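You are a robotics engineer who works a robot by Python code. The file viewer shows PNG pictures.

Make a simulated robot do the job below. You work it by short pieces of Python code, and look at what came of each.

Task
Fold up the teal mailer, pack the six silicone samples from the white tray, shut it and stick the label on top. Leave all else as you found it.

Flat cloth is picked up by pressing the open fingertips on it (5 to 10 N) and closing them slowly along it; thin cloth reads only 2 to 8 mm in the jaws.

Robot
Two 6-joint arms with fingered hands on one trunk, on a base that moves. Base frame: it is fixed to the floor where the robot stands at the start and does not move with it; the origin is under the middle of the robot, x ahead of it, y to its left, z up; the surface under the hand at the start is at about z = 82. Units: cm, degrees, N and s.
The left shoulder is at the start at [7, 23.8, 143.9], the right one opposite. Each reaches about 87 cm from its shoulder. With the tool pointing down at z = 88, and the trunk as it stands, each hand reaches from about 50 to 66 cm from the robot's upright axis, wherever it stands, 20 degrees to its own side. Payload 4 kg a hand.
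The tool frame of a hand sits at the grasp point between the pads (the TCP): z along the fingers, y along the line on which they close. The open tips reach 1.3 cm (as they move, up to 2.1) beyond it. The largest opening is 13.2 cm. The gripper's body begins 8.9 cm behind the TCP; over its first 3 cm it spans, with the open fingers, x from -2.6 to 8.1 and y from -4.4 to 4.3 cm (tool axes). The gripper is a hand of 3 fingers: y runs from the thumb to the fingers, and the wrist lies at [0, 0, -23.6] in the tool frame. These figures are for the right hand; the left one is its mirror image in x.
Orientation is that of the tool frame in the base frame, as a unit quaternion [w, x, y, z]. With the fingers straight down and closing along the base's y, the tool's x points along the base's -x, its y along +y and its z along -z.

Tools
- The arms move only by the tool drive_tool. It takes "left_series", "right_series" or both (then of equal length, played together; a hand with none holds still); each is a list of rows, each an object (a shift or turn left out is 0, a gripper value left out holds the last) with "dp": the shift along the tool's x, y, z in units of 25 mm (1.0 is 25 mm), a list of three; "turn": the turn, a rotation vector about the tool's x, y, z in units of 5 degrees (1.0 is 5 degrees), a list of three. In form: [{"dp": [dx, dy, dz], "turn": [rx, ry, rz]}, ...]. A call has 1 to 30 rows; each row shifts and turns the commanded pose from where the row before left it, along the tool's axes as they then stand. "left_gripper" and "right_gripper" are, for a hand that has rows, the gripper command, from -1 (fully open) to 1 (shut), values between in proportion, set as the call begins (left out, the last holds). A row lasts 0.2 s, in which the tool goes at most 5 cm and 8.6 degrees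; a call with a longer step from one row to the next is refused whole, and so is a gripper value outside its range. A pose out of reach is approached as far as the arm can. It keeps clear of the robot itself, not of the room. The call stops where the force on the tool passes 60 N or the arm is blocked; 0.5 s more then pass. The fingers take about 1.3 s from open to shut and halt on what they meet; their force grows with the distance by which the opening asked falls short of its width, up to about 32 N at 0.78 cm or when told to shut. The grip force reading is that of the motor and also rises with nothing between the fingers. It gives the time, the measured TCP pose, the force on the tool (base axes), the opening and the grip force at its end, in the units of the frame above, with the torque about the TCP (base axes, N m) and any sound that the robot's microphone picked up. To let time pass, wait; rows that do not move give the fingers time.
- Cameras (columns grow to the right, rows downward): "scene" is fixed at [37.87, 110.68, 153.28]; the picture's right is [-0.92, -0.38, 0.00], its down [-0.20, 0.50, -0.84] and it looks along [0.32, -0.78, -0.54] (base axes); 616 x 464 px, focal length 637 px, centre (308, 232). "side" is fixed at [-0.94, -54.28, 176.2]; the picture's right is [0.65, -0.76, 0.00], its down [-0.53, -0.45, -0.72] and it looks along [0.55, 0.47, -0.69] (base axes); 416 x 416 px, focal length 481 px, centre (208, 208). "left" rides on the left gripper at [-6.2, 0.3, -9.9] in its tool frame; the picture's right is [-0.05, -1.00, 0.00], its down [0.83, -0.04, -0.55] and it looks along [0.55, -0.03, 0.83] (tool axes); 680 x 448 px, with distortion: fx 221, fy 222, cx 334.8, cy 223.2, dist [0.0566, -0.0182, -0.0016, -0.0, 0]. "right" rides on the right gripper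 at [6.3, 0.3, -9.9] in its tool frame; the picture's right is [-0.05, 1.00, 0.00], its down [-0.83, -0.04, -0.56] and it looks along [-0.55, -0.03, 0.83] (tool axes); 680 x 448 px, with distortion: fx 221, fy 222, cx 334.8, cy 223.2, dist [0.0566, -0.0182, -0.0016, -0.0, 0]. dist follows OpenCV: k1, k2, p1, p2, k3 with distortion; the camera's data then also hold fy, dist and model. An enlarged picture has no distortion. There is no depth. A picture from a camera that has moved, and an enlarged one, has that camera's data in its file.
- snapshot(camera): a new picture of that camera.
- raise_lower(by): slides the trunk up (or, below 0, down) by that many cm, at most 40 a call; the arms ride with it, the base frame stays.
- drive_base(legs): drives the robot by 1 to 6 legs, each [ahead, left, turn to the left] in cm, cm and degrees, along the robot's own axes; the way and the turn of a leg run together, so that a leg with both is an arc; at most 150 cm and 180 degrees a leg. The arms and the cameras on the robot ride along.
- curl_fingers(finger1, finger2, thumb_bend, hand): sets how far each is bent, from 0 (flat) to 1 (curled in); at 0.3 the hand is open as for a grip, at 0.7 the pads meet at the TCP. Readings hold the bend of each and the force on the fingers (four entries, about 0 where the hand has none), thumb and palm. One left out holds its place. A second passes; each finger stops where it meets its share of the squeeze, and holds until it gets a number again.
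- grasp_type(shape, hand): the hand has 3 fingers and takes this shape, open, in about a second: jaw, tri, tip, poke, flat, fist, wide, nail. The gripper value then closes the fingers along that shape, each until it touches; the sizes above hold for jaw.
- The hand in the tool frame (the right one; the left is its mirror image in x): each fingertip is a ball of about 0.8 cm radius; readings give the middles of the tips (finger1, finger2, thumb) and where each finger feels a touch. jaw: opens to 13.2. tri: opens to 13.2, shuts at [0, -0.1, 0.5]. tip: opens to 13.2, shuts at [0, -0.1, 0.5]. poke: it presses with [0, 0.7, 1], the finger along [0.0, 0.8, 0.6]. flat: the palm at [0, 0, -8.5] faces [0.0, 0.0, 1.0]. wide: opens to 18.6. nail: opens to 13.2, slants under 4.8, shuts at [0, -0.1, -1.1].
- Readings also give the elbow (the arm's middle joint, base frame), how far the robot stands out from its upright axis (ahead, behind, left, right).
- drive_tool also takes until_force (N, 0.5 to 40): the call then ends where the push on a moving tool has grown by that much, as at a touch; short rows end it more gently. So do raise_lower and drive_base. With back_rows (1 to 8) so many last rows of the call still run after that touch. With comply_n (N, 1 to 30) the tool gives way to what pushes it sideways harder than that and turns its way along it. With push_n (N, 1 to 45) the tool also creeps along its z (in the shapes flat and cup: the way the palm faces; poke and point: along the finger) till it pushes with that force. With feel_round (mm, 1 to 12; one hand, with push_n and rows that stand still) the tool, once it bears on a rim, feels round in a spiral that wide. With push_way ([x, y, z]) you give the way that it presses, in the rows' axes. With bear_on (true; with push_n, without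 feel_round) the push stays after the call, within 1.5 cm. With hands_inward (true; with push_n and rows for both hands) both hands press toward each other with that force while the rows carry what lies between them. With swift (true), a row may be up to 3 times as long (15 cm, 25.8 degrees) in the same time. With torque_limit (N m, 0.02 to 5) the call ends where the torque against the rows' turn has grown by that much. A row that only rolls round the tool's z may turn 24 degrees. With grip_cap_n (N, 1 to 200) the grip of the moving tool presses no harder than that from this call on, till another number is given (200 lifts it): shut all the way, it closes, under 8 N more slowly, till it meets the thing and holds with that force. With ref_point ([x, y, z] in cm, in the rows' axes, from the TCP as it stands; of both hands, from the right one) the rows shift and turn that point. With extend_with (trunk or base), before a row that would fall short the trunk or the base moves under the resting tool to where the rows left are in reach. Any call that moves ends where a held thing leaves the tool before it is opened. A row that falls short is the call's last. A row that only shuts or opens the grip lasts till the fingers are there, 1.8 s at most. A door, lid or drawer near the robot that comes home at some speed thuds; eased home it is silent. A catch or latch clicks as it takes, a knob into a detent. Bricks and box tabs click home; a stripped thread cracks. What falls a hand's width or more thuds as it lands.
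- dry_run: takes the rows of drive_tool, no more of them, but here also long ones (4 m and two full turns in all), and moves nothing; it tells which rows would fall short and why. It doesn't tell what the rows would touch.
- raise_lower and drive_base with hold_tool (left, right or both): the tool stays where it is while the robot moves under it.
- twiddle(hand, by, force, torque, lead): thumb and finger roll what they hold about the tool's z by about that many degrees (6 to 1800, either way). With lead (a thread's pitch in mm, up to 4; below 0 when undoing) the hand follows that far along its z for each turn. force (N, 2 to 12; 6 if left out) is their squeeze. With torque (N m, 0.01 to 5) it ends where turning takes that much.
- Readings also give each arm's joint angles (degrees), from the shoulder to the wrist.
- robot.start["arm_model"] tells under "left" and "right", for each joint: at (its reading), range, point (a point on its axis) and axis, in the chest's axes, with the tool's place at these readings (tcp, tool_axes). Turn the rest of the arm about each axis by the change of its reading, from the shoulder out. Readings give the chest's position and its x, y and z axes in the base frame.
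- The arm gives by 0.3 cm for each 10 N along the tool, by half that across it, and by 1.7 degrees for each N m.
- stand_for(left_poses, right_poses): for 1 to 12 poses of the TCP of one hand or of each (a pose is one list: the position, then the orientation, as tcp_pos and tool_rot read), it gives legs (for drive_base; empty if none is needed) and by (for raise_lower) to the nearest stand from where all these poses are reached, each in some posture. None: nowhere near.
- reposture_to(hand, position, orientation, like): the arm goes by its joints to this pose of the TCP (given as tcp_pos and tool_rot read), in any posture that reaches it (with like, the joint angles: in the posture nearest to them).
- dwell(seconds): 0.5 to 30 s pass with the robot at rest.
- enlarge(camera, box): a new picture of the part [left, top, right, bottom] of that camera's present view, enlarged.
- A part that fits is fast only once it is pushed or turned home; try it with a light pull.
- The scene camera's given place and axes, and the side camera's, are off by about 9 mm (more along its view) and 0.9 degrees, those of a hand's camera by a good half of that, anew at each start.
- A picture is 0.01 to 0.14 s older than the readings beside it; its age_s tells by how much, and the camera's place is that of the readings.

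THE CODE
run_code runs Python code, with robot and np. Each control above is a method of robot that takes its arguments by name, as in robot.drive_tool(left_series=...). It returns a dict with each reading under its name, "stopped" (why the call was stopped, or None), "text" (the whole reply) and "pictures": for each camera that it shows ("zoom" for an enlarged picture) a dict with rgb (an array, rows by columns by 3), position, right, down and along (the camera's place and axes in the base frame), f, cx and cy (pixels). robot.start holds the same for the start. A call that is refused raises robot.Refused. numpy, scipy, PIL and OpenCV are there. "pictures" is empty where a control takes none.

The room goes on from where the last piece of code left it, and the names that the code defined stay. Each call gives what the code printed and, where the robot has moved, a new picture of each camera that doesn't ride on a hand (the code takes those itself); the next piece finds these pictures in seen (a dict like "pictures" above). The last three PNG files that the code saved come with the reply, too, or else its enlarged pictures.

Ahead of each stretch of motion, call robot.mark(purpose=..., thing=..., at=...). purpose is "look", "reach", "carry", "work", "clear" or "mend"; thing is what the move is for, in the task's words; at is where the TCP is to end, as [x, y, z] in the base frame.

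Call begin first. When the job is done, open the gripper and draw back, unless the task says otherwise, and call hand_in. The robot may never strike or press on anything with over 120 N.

Request:
begin()

```text
The code runs in /workdir/runs/start0.
time: 0.0
left_tcp_pos: [41.79, 34.75, 103.3]
left_tool_rot: [-0.001, 0.0, 1.0, -0.001]
left_wrist_force: [0.3, 0.0, -0.3]
left_torque: [0.03, 0.0, 0.03]
left_gripper_width: 13.17
left_grasp_force: 0.1
left_shape: jaw
left_bend: [0.3, 0.3, 0.3]
left_finger forces: [0.0, 0.0, 0.0, 0.1, 0.1, 0.0]
left_fingertips: [[-1.19, 7.33, 0.59], [1.21, 7.44, 0.52], [0.01, -7.47, 0.43]]
left_joint angles: [4.3, 29.5, 0.0, 113.7, 32.7, -114.6, 102.6]
left_elbow: [12.0, 39.41, 116.05]
right_tcp_pos: [61.07, -11.16, 95.89]
right_tool_rot: [-0.001, 0.0, 1.0, -0.001]
right_wrist_force: [0.3, -0.3, -0.2]
right_torque: [0.0, -0.03, 0.03]
right_gripper_width: 13.19
right_grasp_force: 0.0
right_shape: jaw
right_bend: [0.3, 0.3, 0.3]
right_finger forces: [0.0, 0.0, 0.0, 0.0, 0.0, 0.0]
right_fingertips: [[1.13, 7.39, 0.52], [-1.16, 7.39, 0.53], [-0.04, -7.6, 0.39]]
right_joint angles: [40.7, -13.2, 0.0, 49.5, -10.0, -90.9, -81.4]
right_elbow: [29.45, -16.42, 122.32]
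trunk travel left (down, up): [-88.4, 5.6]
robot x, y, heading: [0.45, 0.04, 0.0]
stands out: [65.3, 23.5, 46.6, 30.2]
chest position: [0.4, -0.01, 143.77]
chest axes: [[1.0, 0.0, -0.0026], [0.0, 1.0, -0.0009], [0.0026, 0.0009, 1.0]]
at 0 s; pictures: scene, side
```

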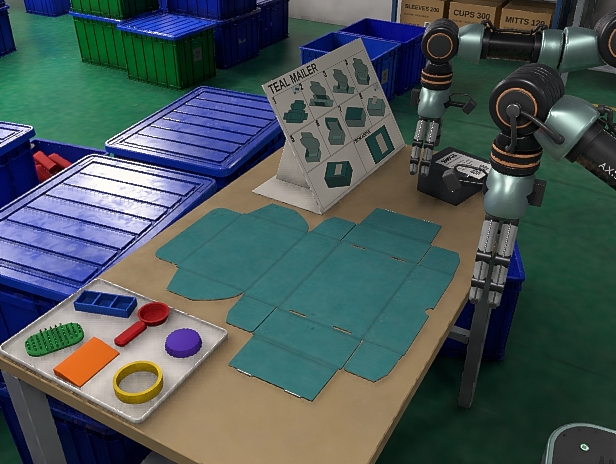

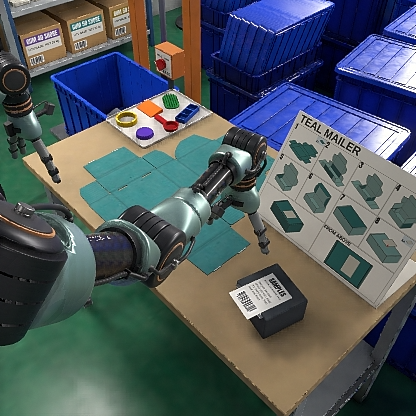

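```python
from PIL import Image
import os
print(robot.start.keys())
print(robot.start['arm_model'])
print(robot.start['pictures'].keys())
def sv(p,name): Image.fromarray(p['rgb'] if isinstance(p,dict) else p).save(name)
r=robot.enlarge(camera='side',box=[255,105,415,305]); sv(r['pictures']['zoom'],'card.png'); print(r['text']); print(r['pictures']['zoom']['rgb'].shape)
r=robot.enlarge(camera='scene',box=[145,185,475,415]); sv(r['pictures']['zoom'],'blank.png'); print(r['pictures']['zoom']['rgb'].shape)
r=robot.enlarge(camera='scene',box=[255,35,415,215]); sv(r['pictures']['zoom'],'card2.png')
```

```text
dict_keys(['stopped', 'text', 'time', 'left_tcp_pos', 'left_tool_rot', 'left_wrist_force', 'left_torque', 'left_gripper_width', 'left_grasp_force', 'left_shape', 'left_bend', 'left_finger forces', 'left_fingertips', 'left_joint angles', 'left_elbow', 'right_tcp_pos', 'right_tool_rot', 'right_wrist_force', 'right_torque', 'right_gripper_width', 'right_grasp_force', 'right_shape', 'right_bend', 'right_finger forces', 'right_fingertips', 'right_joint angles', 'right_elbow', 'trunk travel left (down, up)', 'robot x, y, heading', 'stands out', 'chest position', 'chest axes', 'pictures', 'arm_model'])
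{'left': {'at': [4.29, 29.46, 0.0, 113.74, 32.66, -114.62, 102.58], 'range': [[-66.0, 170.0], [-23.0, 147.0], [0.0, 0.0], [2.0, 144.0], [-164.0, 164.0], [-115.0, 115.0], [-172.0, 172.0]], 'point': [[6.62, 16.66, 0.08], [6.62, 23.64, 0.08], [7.27, 28.37, -8.26], [11.76, 39.43, -27.5], [22.09, 38.77, -25.54], [41.08, 34.52, -16.53], [41.11, 34.52, -22.03]], 'axis': [[0.0, -1.0, -0.0009], [0.997, -0.0001, 0.0773], [0.0, 0.0, 0.0], [0.038, -0.8702, -0.4912], [-0.8855, 0.1984, -0.4201], [-0.2179, -0.976, -0.0018], [-0.0042, -0.0009, 1.0]], 'slides': [False, False, False, False, False, False, False], 'tcp': [41.18, 34.54, -40.16], 'tool_axes': [[-1.0, 0.0001, -0.0042], [0.0001, 1.0, 0.0009], [0.0042, 0.0009, -1.0]]}, 'right': {'at': [40.69, -13.24, 0.0, 49.53, -10.0, -90.89, -81.43], 'range': [[-66.0, 170.0], [-23.0, 147.0], [0.0, 0.0], [2.0, 144.0], [-164.0, 164.0], [-115.0, 115.0], [-172.0, 172.0]], 'point': [[6.62, -16.92, 0.05], [6.62, -23.9, 0.04], [12.74, -21.69, -7.04], [29.29, -16.54, -21.6], [39.25, -14.51, -24.35], [60.46, -11.32, -23.92], [60.48, -11.32, -29.42]], 'axis': [[0.0, -1.0, -0.0009], [-0.7565, 0.0006, -0.654], [0.0, 0.0, 0.0], [0.1498, -0.9733, -0.1742], [0.9887, 0.1486, 0.0198], [0.1487, -0.9889, -0.0006], [0.0041, 0.0012, -1.0]], 'slides': [False, False, False, False, False, False, False], 'tcp': [60.56, -11.29, -47.56], 'tool_axes': [[-1.0, 0.0003, -0.0041], [0.0003, 1.0, 0.0012], [0.0041, 0.0012, -1.0]]}}
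dict_keys(['scene', 'right', 'left', 'side'])
2.08 times; it has an f, cx and cy of its own
(416, 416, 3)
(464, 616, 3)
at 0 s; pictures: card.png, blank.png, card2.png
```

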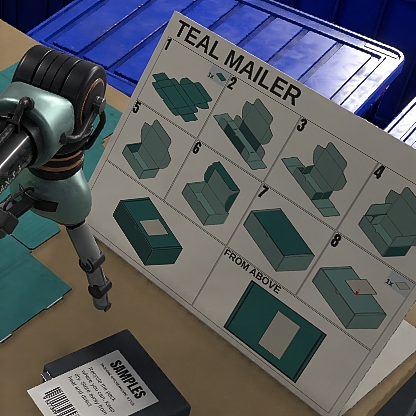

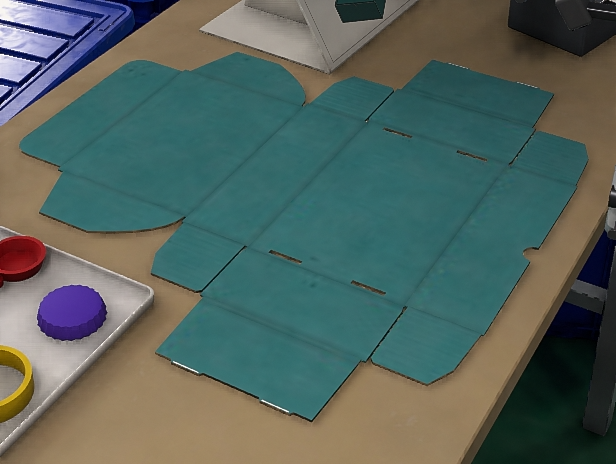

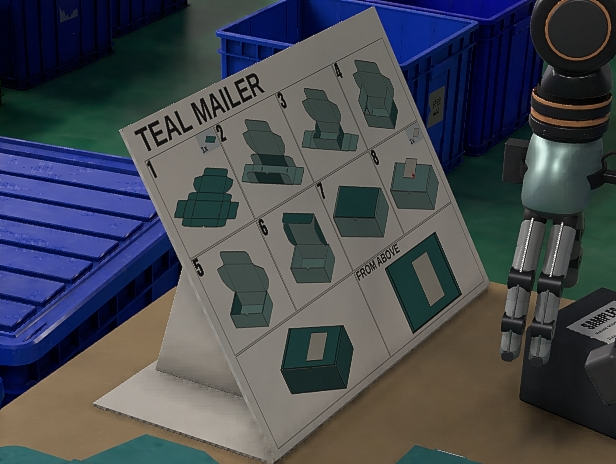

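```python
import cv2
def zoom(cam,box,name=None,scale=1):
    r=robot.enlarge(camera=cam,box=[int(b) for b in box]); p=r['pictures']['zoom']
    if name:
        im=p['rgb']
        if scale!=1: im=cv2.resize(im,None,fx=scale,fy=scale,interpolation=cv2.INTER_CUBIC)
        sv(im,name)
    return p
zoom('side',[295,115,365,185],'a.png',2)
zoom('side',[345,145,415,215],'b.png',2)
zoom('side',[285,160,355,230],'c.png',2)
```

```text
at 0 s; pictures: a.png, b.png, c.png
```

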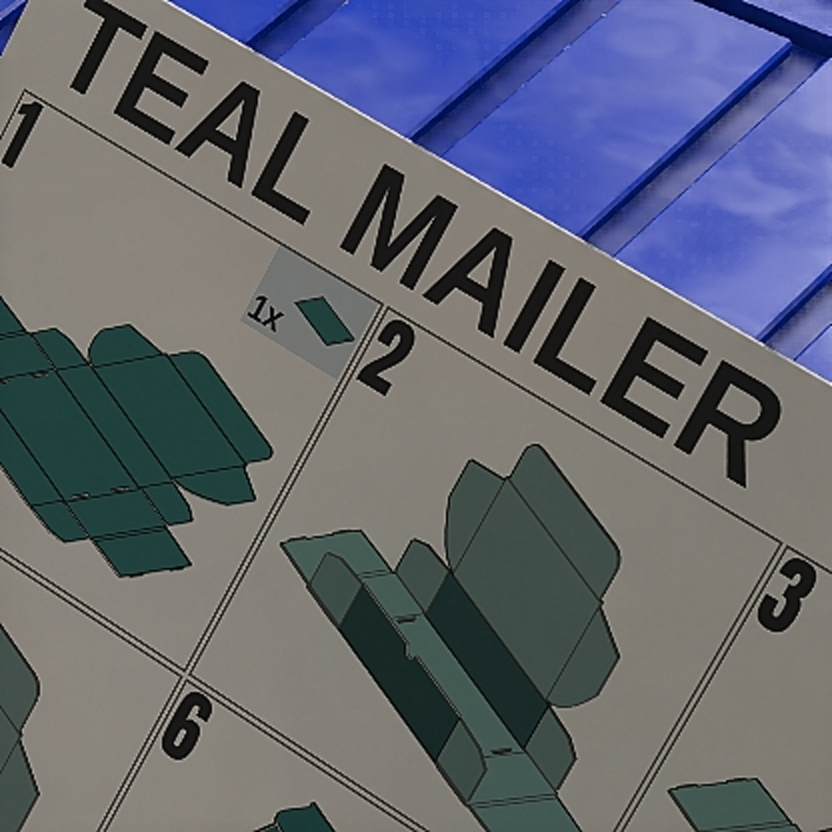

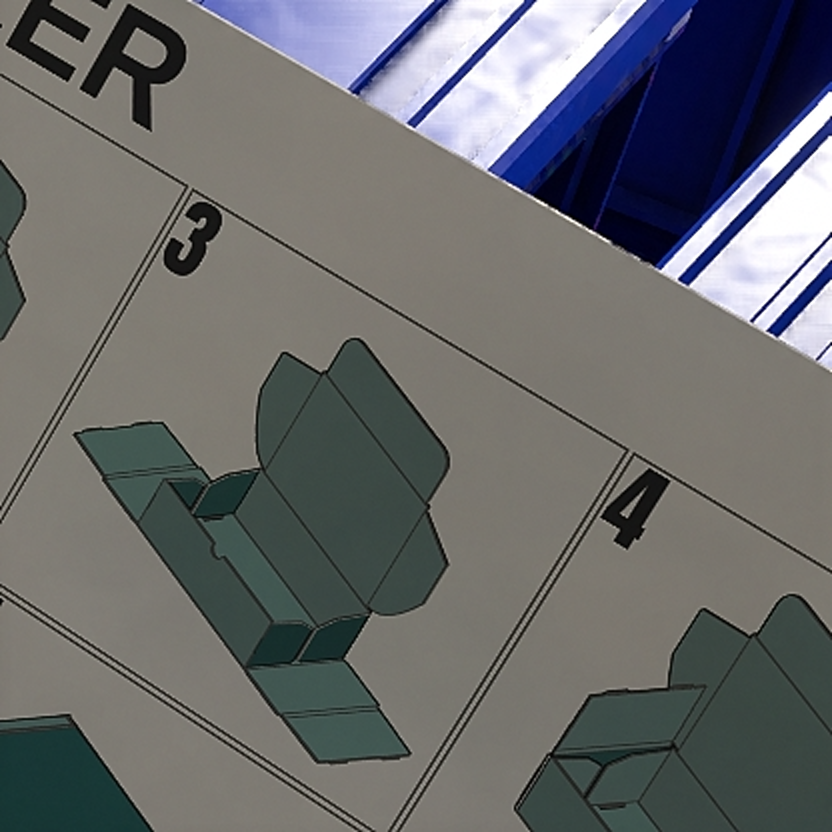

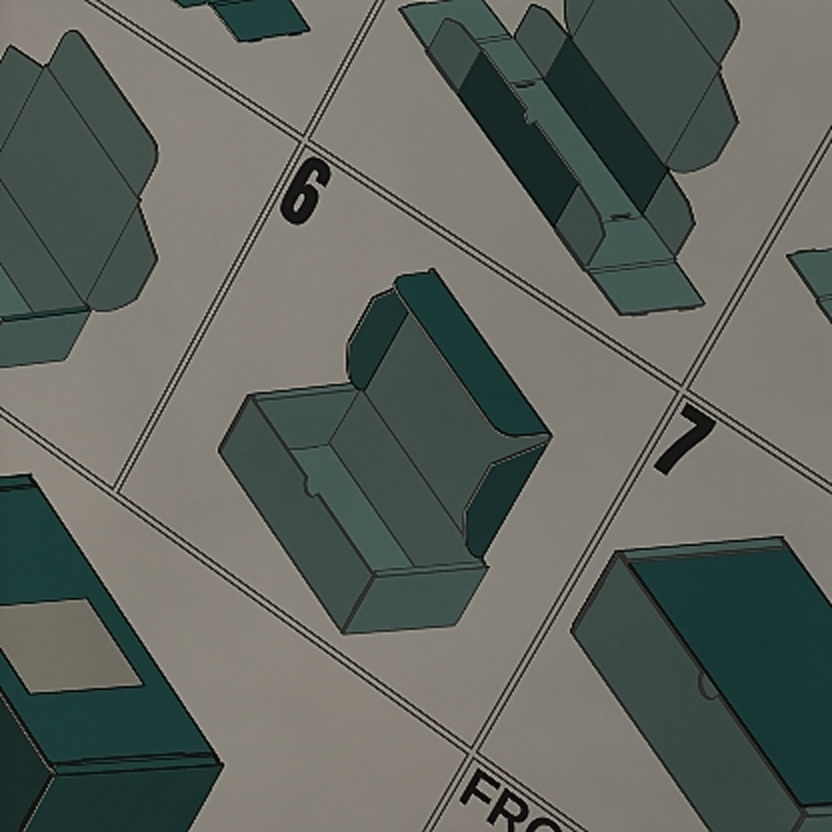

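```python
zoom('side',[335,185,415,265],'a.png',2)
sv(robot.start['pictures']['left'],'l.png');sv(robot.start['pictures']['right'],'r.png')
```

```text
at 0 s; pictures: a.png, l.png, r.png
```

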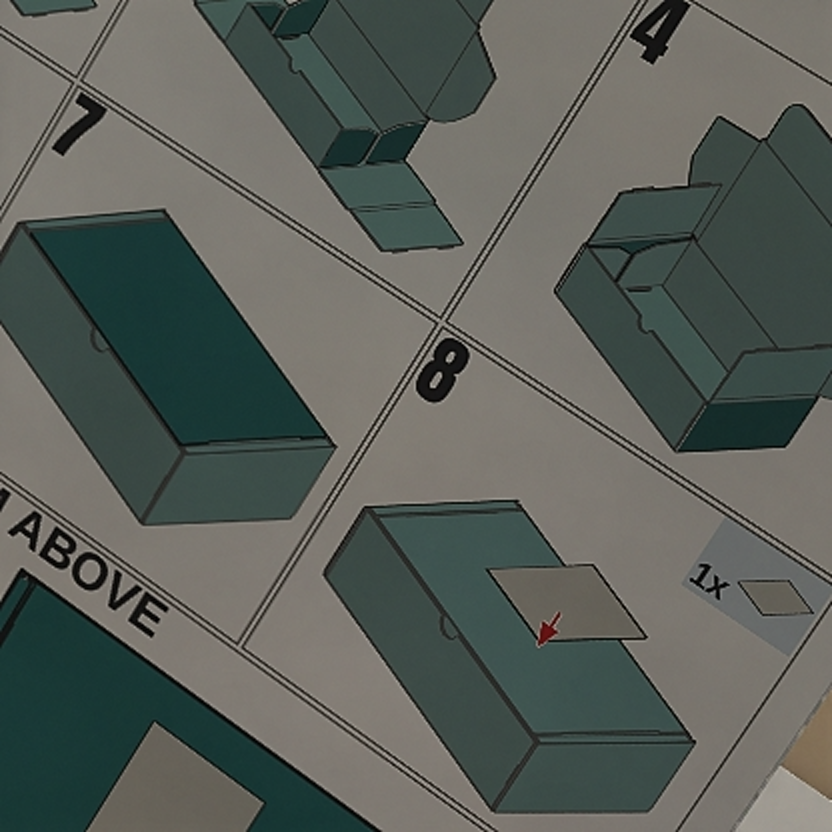

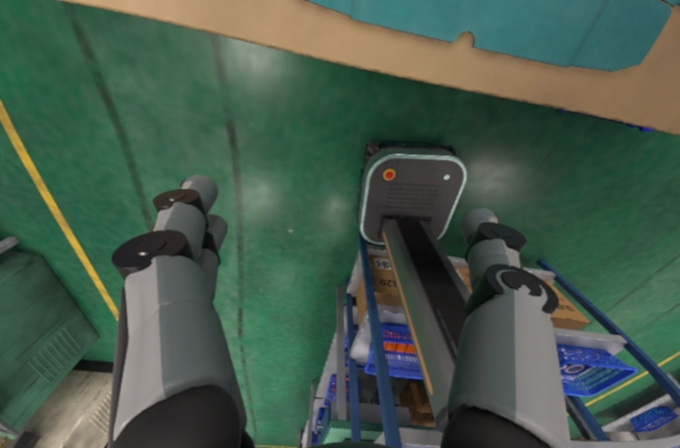

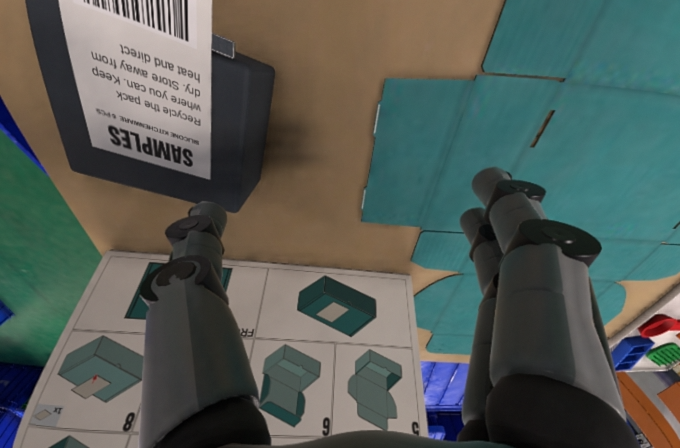

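```python
from scipy.spatial.transform import Rotation as Rot
def camR(p): return np.array([p['right'],p['down'],p['along']],float)
def camK(p):
    K=np.array([[p['f'],0,p['cx']],[0,p.get('fy',p['f']),p['cy']],[0,0,1.]]); d=np.array(p.get('dist',[0,0,0,0,0]),float)
    return K,d
def proj(p,P):
    P=np.asarray(P,float); sh=P.shape[:-1]; X=(P.reshape(-1,3)-np.array(p['position']))@camR(p).T
    K,d=camK(p); z=np.where(X[:,2]>1e-3,X[:,2],1e-3); x=X[:,0]/z; y=X[:,1]/z; r2=x*x+y*y
    k=1+d[0]*r2+d[1]*r2*r2+d[4]*r2**3
    xd=x*k+2*d[2]*x*y+d[3]*(r2+2*x*x); yd=y*k+d[2]*(r2+2*y*y)+2*d[3]*x*y
    uv=np.stack([K[0,0]*xd+K[0,2],K[1,1]*yd+K[1,2]],-1)
    if np.any(d): uv[r2>4.2]=-1e4
    uv[X[:,2]<=1e-3]=-1e4
    return uv.reshape(sh+(2,))
def ray(p,uv):
    K,d=camK(p); n=cv2.undistortPointsIter(np.array(uv,float).reshape(-1,1,2),K,d,None,None,(3,50,1e-9)).reshape(-1,2)
    v=np.c_[n,np.ones(len(n))]@camR(p); return v/np.linalg.norm(v,axis=1,keepdims=True)
def unproj(p,uv,z):
    v=ray(p,uv); o=np.array(p['position']); t=(z-o[2])/v[:,2]; return o+v*t[:,None]
def tri(obs):
    A=np.zeros((3,3));b=np.zeros(3)
    for p,uv in obs:
        v=ray(p,uv)[0]; M=np.eye(3)-np.outer(v,v); A+=M; b+=M@np.array(p['position'])
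    X=np.linalg.solve(A,b); return X,[np.round(proj(p,X)-uv,1) for p,uv in obs]
def topview(p,x0,x1,y0,y1,z,s=12,grid=5):
    xs=x1-np.arange(int((x1-x0)*s))/s; ys=y1-np.arange(int((y1-y0)*s))/s
    X,Y=np.meshgrid(xs,ys,indexing='ij'); uv=proj(p,np.stack([X,Y,np.full_like(X,z)],-1)).astype(np.float32)
    im=cv2.remap(p['rgb'],uv[...,0],uv[...,1],cv2.INTER_CUBIC)
    if grid:
        for x in range(int(np.ceil(x0/grid))*grid,int(x1)+1,grid):
            r=int((x1-x)*s); cv2.line(im,(0,r),(8,r),(255,255,0),1); cv2.putText(im,str(x),(10,r+4),0,0.4,(255,255,0),1)
        for y in range(int(np.ceil(y0/grid))*grid,int(y1)+1,grid):
            c=int((y1-y)*s); cv2.line(im,(c,0),(c,8),(255,255,0),1); cv2.putText(im,str(y),(c-8,20),0,0.4,(255,255,0),1)
        for x in range(int(np.ceil(x0/grid))*grid,int(x1)+1,grid):
            for y in range(int(np.ceil(y0/grid))*grid,int(y1)+1,grid):
                cv2.circle(im,(int((y1-y)*s),int((x1-x)*s)),1,(255,255,0),-1)
    return im
S0=robot.start['pictures']
for k,p in S0.items(): print(k,{a:b for a,b in p.items() if a!='rgb'})
zb=zoom('scene',[145,185,475,415])
sv(topview(S0['scene'],40,120,-45,85,82,8),'a.png')
sv(topview(S0['side'],40,120,-45,85,82,8),'b.png')
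sv(topview(zb,45,110,-10,60,82,14),'c.png')
```

```text
scene {'position': array([ 37.87, 110.68, 153.28]), 'right': array([-0.9243, -0.3816,  0.    ]), 'down': array([-0.205 ,  0.4966, -0.8434]), 'along': array([ 0.3218, -0.7796, -0.5372]), 'f': 637.4, 'cx': 308.0, 'cy': 232.0, 'age_s': 0.036}
right {'position': array([ 54.82, -10.85, 105.84]), 'right': array([ 5.340e-02,  9.985e-01, -9.000e-04]), 'down': array([ 0.8314, -0.044 ,  0.554 ]), 'along': array([ 0.5531, -0.0303, -0.8325]), 'f': 221.0, 'cx': 334.8, 'cy': 223.2, 'fy': 222.0, 'dist': array([ 0.0566, -0.0182, -0.0016, -0.    ,  0.    ]), 'model': 'radial', 'age_s': 0.047}
left {'position': array([ 47.95,  35.02, 113.3 ]), 'right': array([ 5.120e-02, -9.987e-01,  6.000e-04]), 'down': array([-0.8301, -0.0422,  0.5559]), 'along': array([-0.5552, -0.0289, -0.8312]), 'f': 221.0, 'cx': 334.8, 'cy': 223.2, 'fy': 222.0, 'dist': array([ 0.0566, -0.0182, -0.0016, -0.    ,  0.    ]), 'model': 'radial', 'age_s': 0.044}
side {'position': array([ -0.94, -54.28, 176.2 ]), 'right': array([ 0.6484, -0.7613,  0.    ]), 'down': array([-0.5263, -0.4483, -0.7225]), 'along': array([ 0.55  ,  0.4685, -0.6914]), 'f': 481.2, 'cx': 208.0, 'cy': 208.0, 'age_s': 0.042}
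at 0 s; pictures: a.png, b.png, c.png
```

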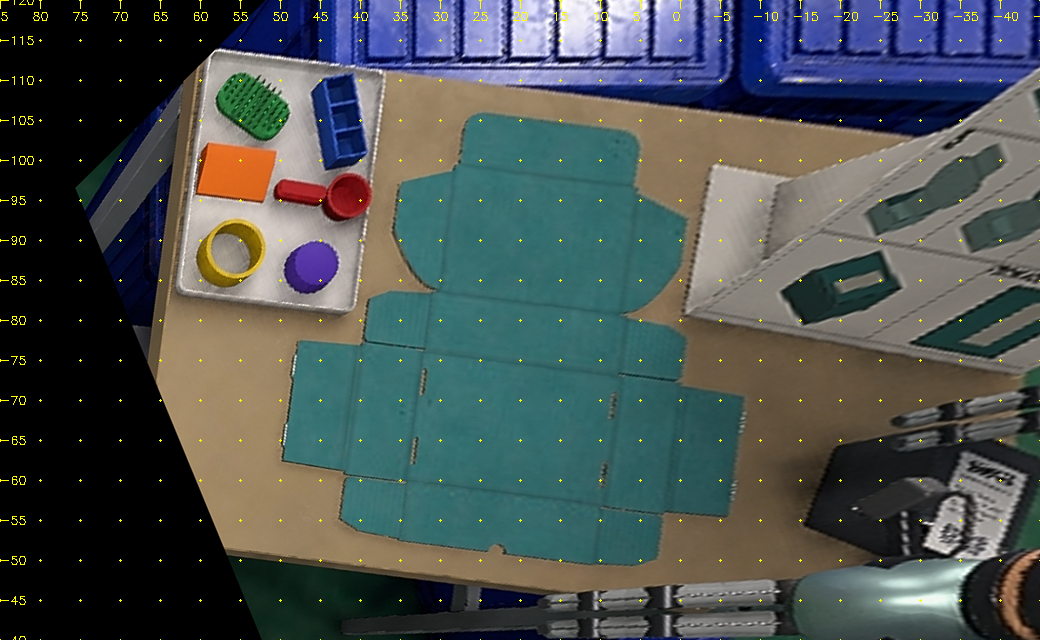

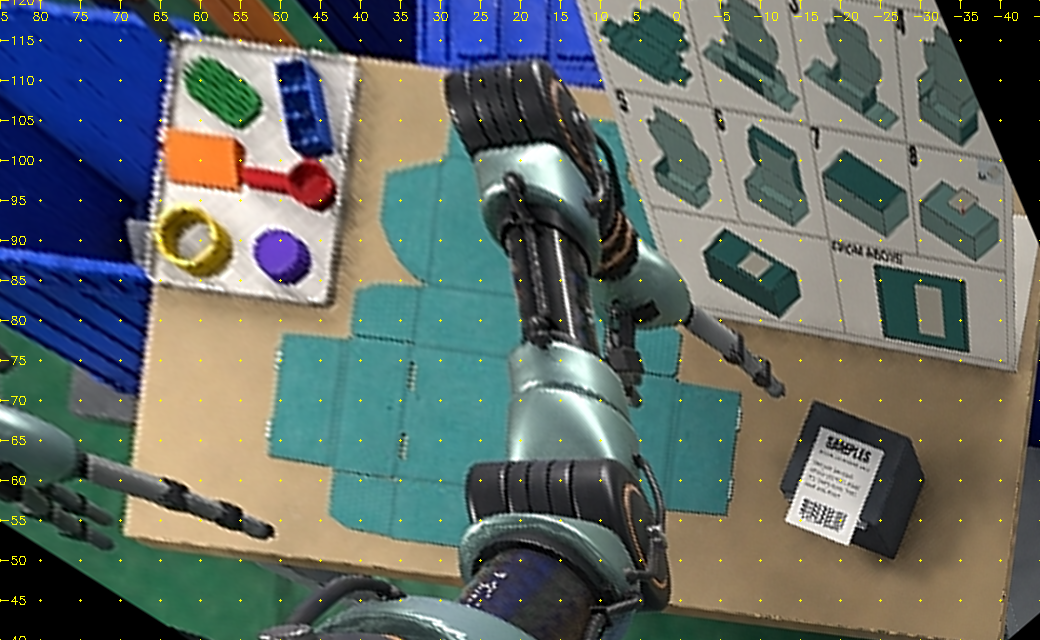

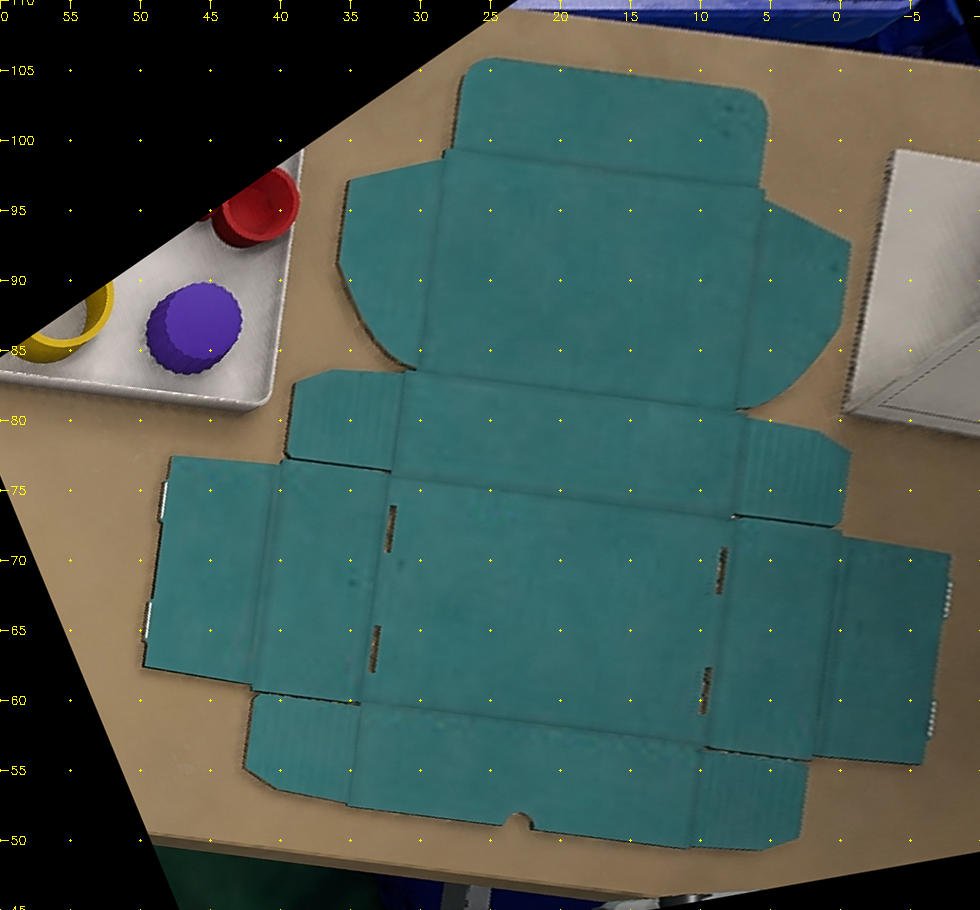

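```python
z1=zoom('scene',[220,310,350,410],'a.png',1.6)
z2=zoom('scene',[325,290,455,390],'b.png',1.6)
z3=zoom('scene',[145,225,285,335],'c.png',1.6)
```

```text
at 0 s; pictures: a.png, b.png, c.png
```

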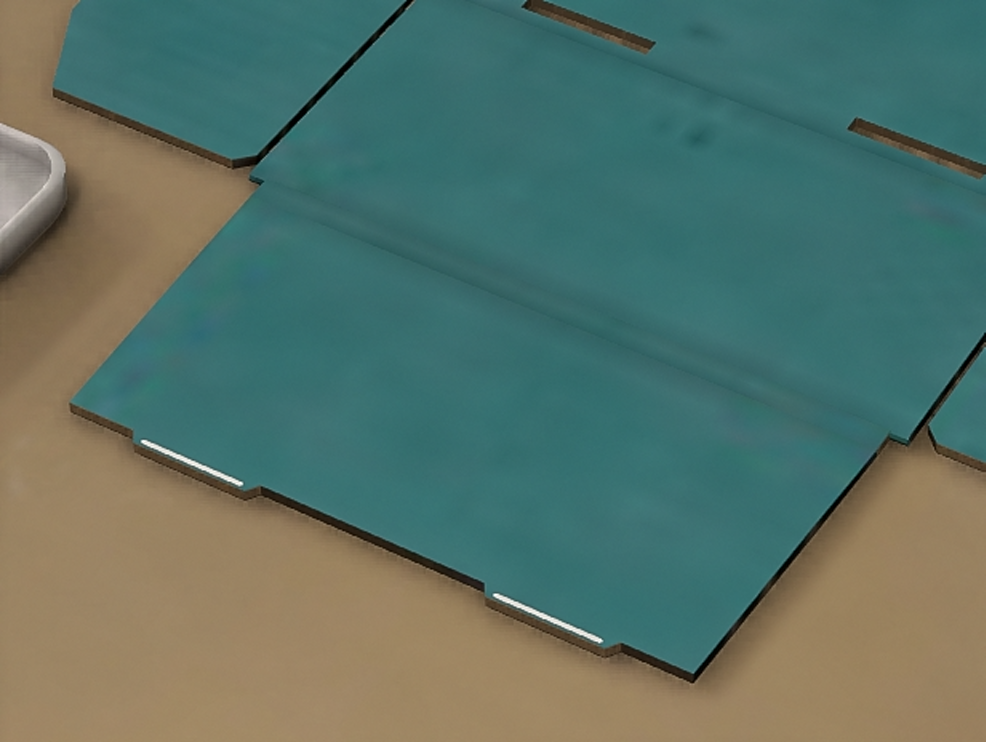

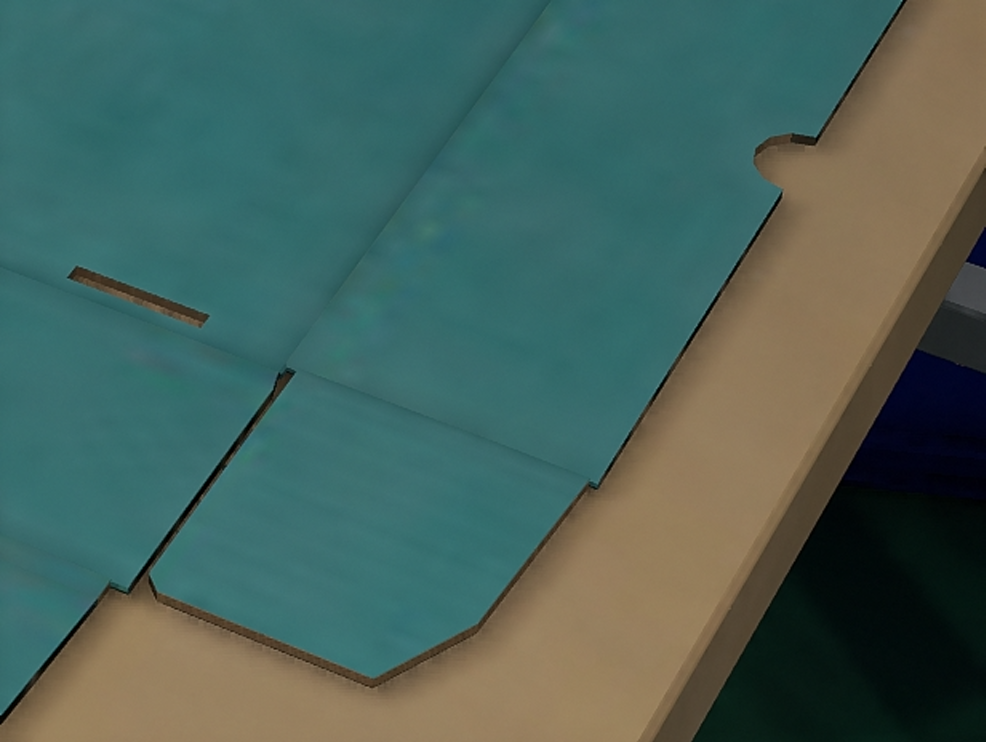

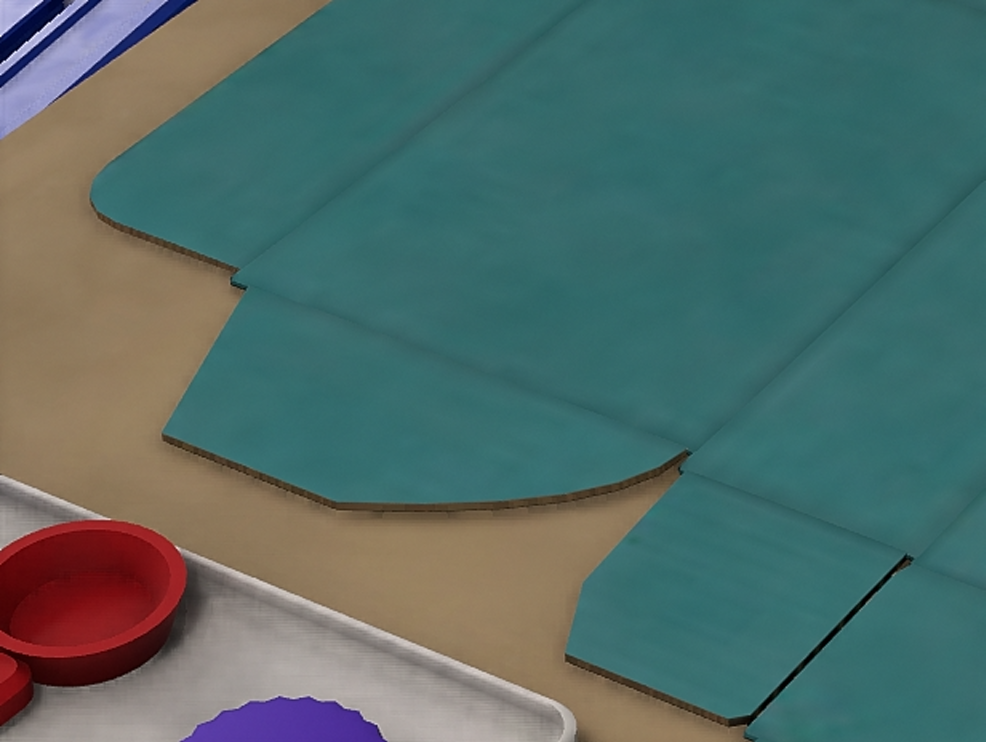

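```python
z4=zoom('scene',[345,195,470,290],'a.png',1.6)
z5=zoom('scene',[0,270,230,430],'b.png',1.6)
z6=zoom('side',[220,255,315,350],'c.png',2)
```

```text
at 0 s; pictures: a.png, b.png, c.png
```

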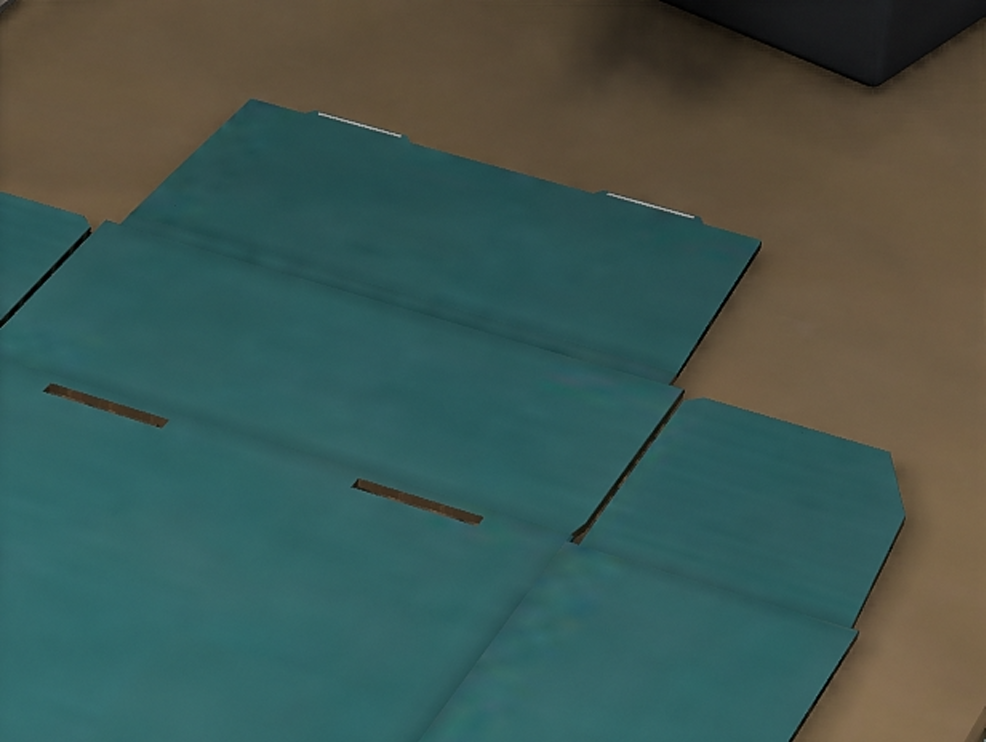

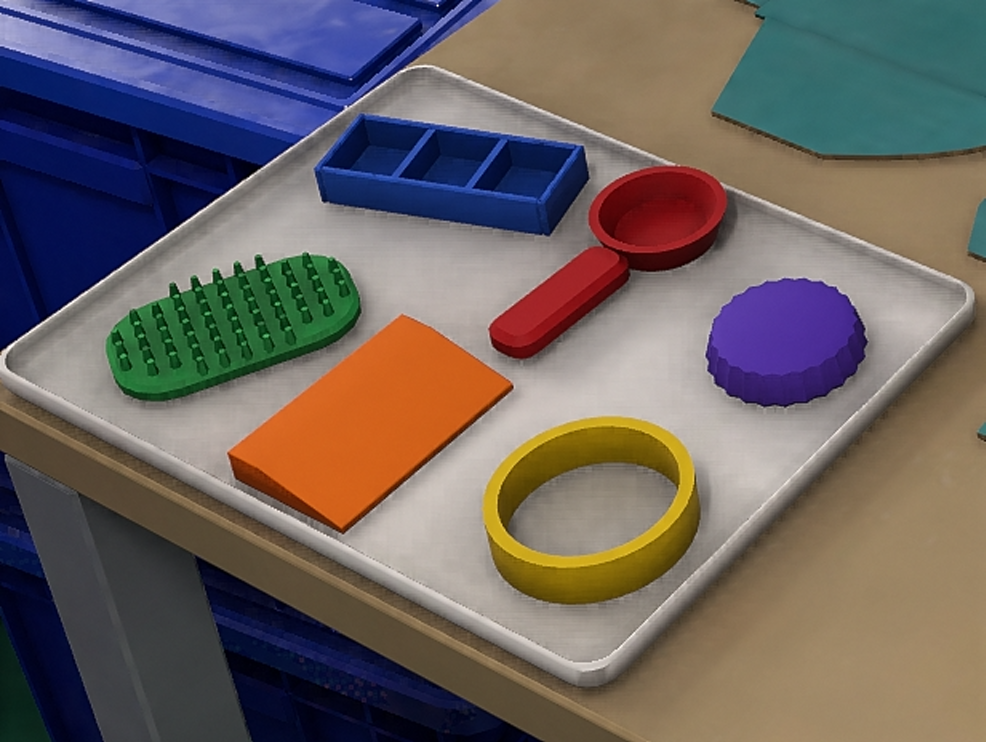

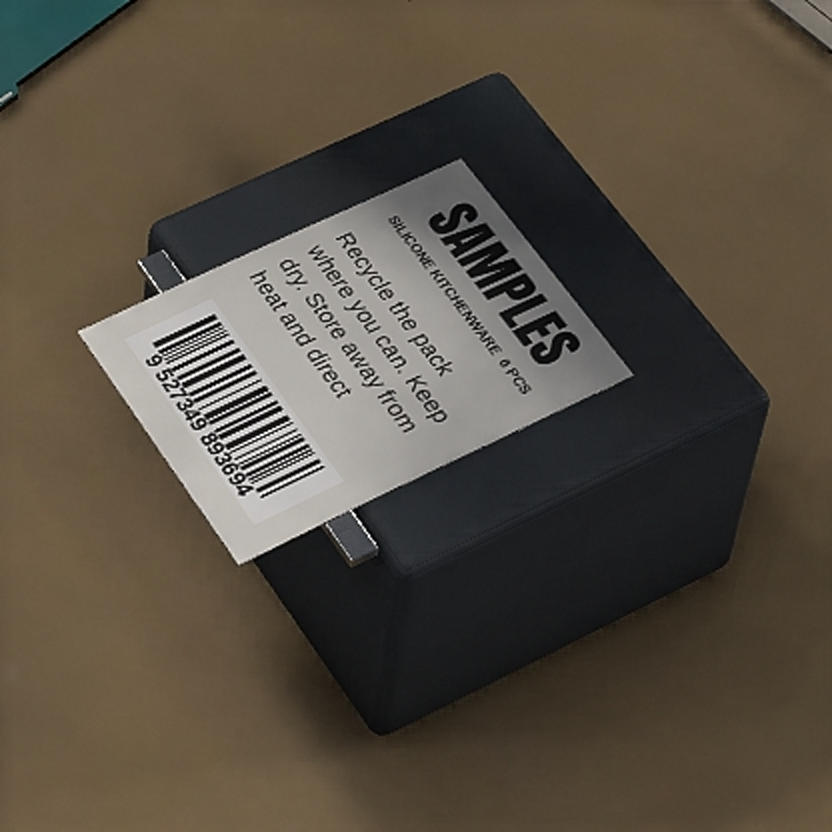

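```python
z7=zoom('side',[70,125,170,225],'a.png',2.2)
z8=zoom('side',[175,200,265,290],'b.png',2.2)
z9=zoom('right',[340,0,680,330],'c.png',1.6)
for z in (z1,z7,z9): print({a:b for a,b in z.items() if a!='rgb'}, z['rgb'].shape)
```

```text
{'position': array([ 37.87, 110.68, 153.28]), 'right': array([-0.9243, -0.3816,  0.    ]), 'down': array([-0.205 ,  0.4966, -0.8434]), 'along': array([ 0.3218, -0.7796, -0.5372]), 'f': 2957.6, 'cx': 414.7, 'cy': -361.9, 'age_s': 0.036} (464, 616, 3)
{'position': array([ -0.94, -54.28, 176.2 ]), 'right': array([ 0.6484, -0.7613,  0.    ]), 'down': array([-0.5263, -0.4483, -0.7225]), 'along': array([ 0.55  ,  0.4685, -0.6914]), 'f': 2001.7, 'cx': 574.1, 'cy': 345.3, 'age_s': 0.042} (416, 416, 3)
{'position': array([ 54.82, -10.85, 105.84]), 'right': array([ 5.340e-02,  9.985e-01, -9.000e-04]), 'down': array([ 0.8314, -0.044 ,  0.554 ]), 'along': array([ 0.5531, -0.0303, -0.8325]), 'f': 296.5, 'cx': 170.3, 'cy': 307.7, 'age_s': 0.047} (449, 680, 3)
at 0 s; pictures: a.png, b.png, c.png
```

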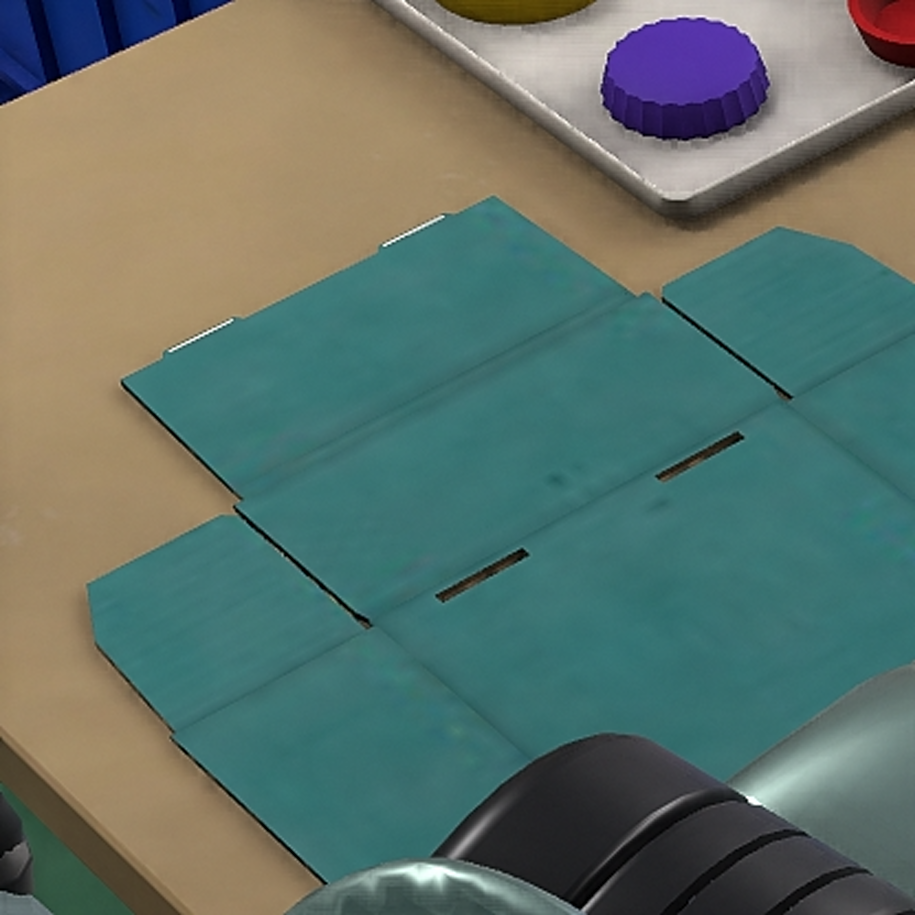

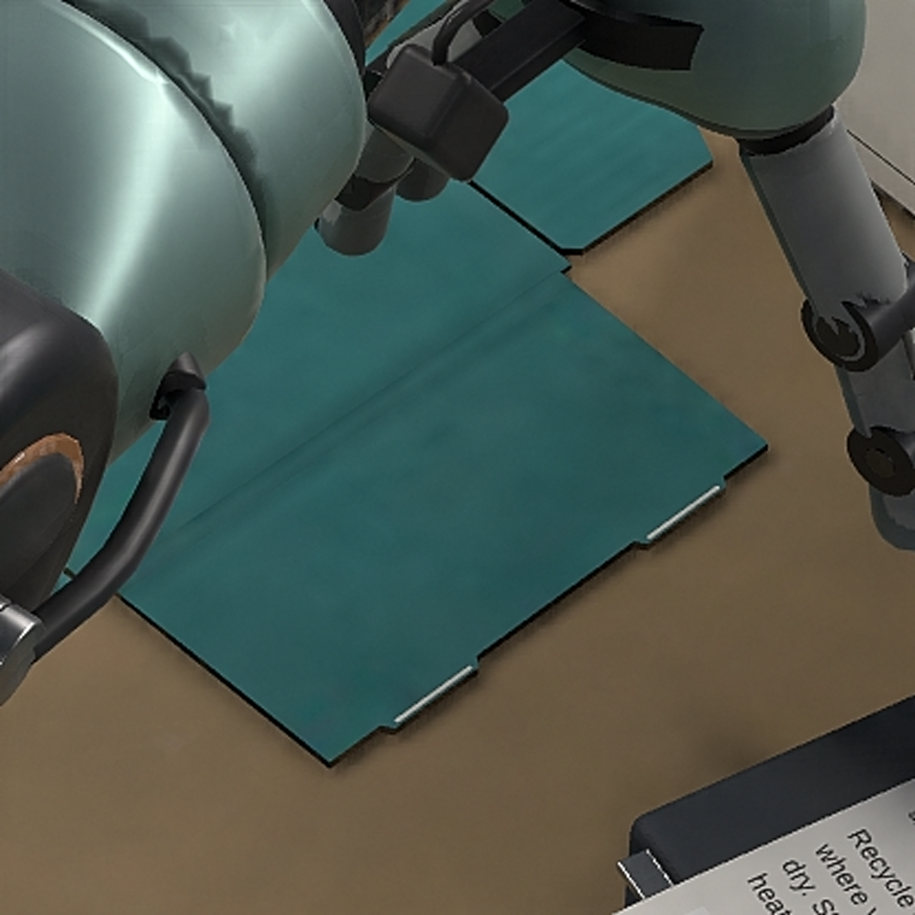

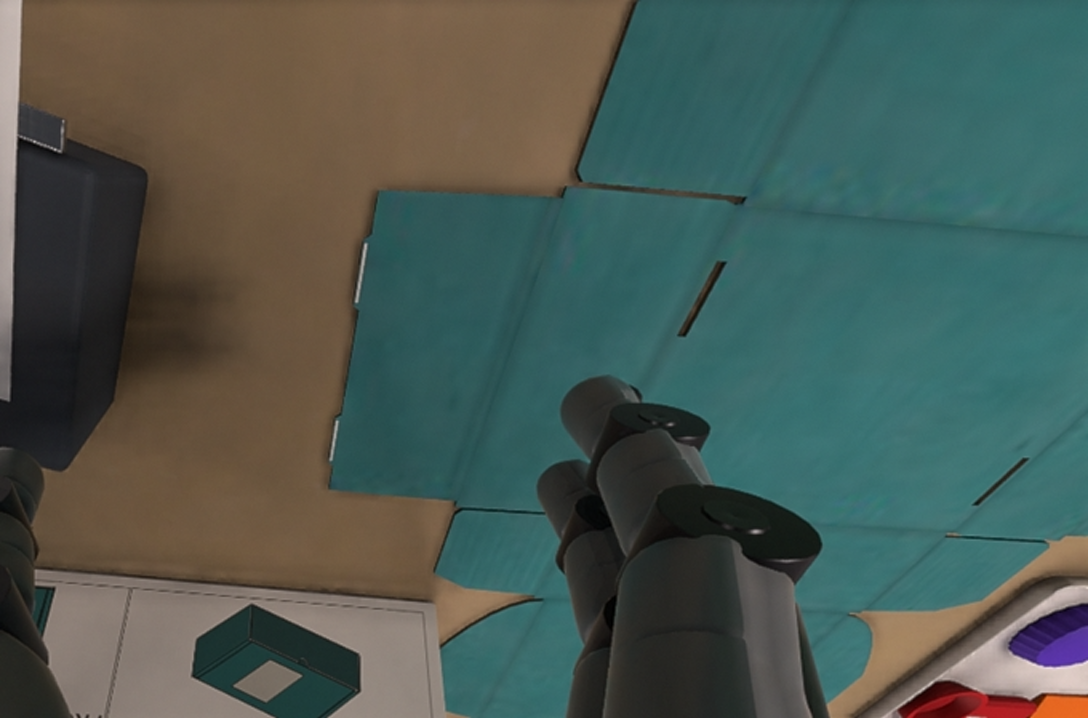

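```python
z10=zoom('scene',[440,250,540,325],'a.png',1.5)
z11=zoom('scene',[380,130,480,205],'b.png',1.5)
z12=zoom('left',[300,0,680,150],'c.png',1.5)
def q2R(q): return Rot.from_quat([q[1],q[2],q[3],q[0]]).as_matrix()
def R2q(R): q=Rot.from_matrix(R).as_quat(); return [q[3],q[0],q[1],q[2]]
def tips(r,h): return np.array(r[h+'_tcp_pos'])+np.array(r[h+'_fingertips'])@q2R(r[h+'_tool_rot']).T
for h in ('left','right'):
    T=tips(robot.start,h); print(T); print(proj(z10 if h=='left' else z11,T)*1.5); print(proj(S0['side'],T))
```

```text
[[ 42.97880296  42.07880296 102.69296239]
 [ 40.57894754  42.18894754 102.7675421 ]
 [ 41.77915496  27.27915496 102.88496169]]
[[ 315.83039117  375.4876394 ]
 [ 490.22504906  416.45196776]
 [ 560.37869133 -146.87219358]]
[[ 28.21026633 155.10870028]
 [ 19.57044851 159.21869508]
 [ 60.75835091 181.98711328]]
[[ 59.93894748  -3.77105252  95.35748211]
 [ 62.2289229   -3.7710771   95.34290215]
 [ 61.10923512 -18.76076488  95.51512153]]
[[410.44733305 365.86799131]
 [306.94766082 348.22191656]
 [513.97708601  85.31971727]]
[[212.3481484  223.85662335]
 [218.55039143 218.65147304]
 [267.57537644 251.8735726 ]]
at 0 s; pictures: a.png, b.png, c.png
```

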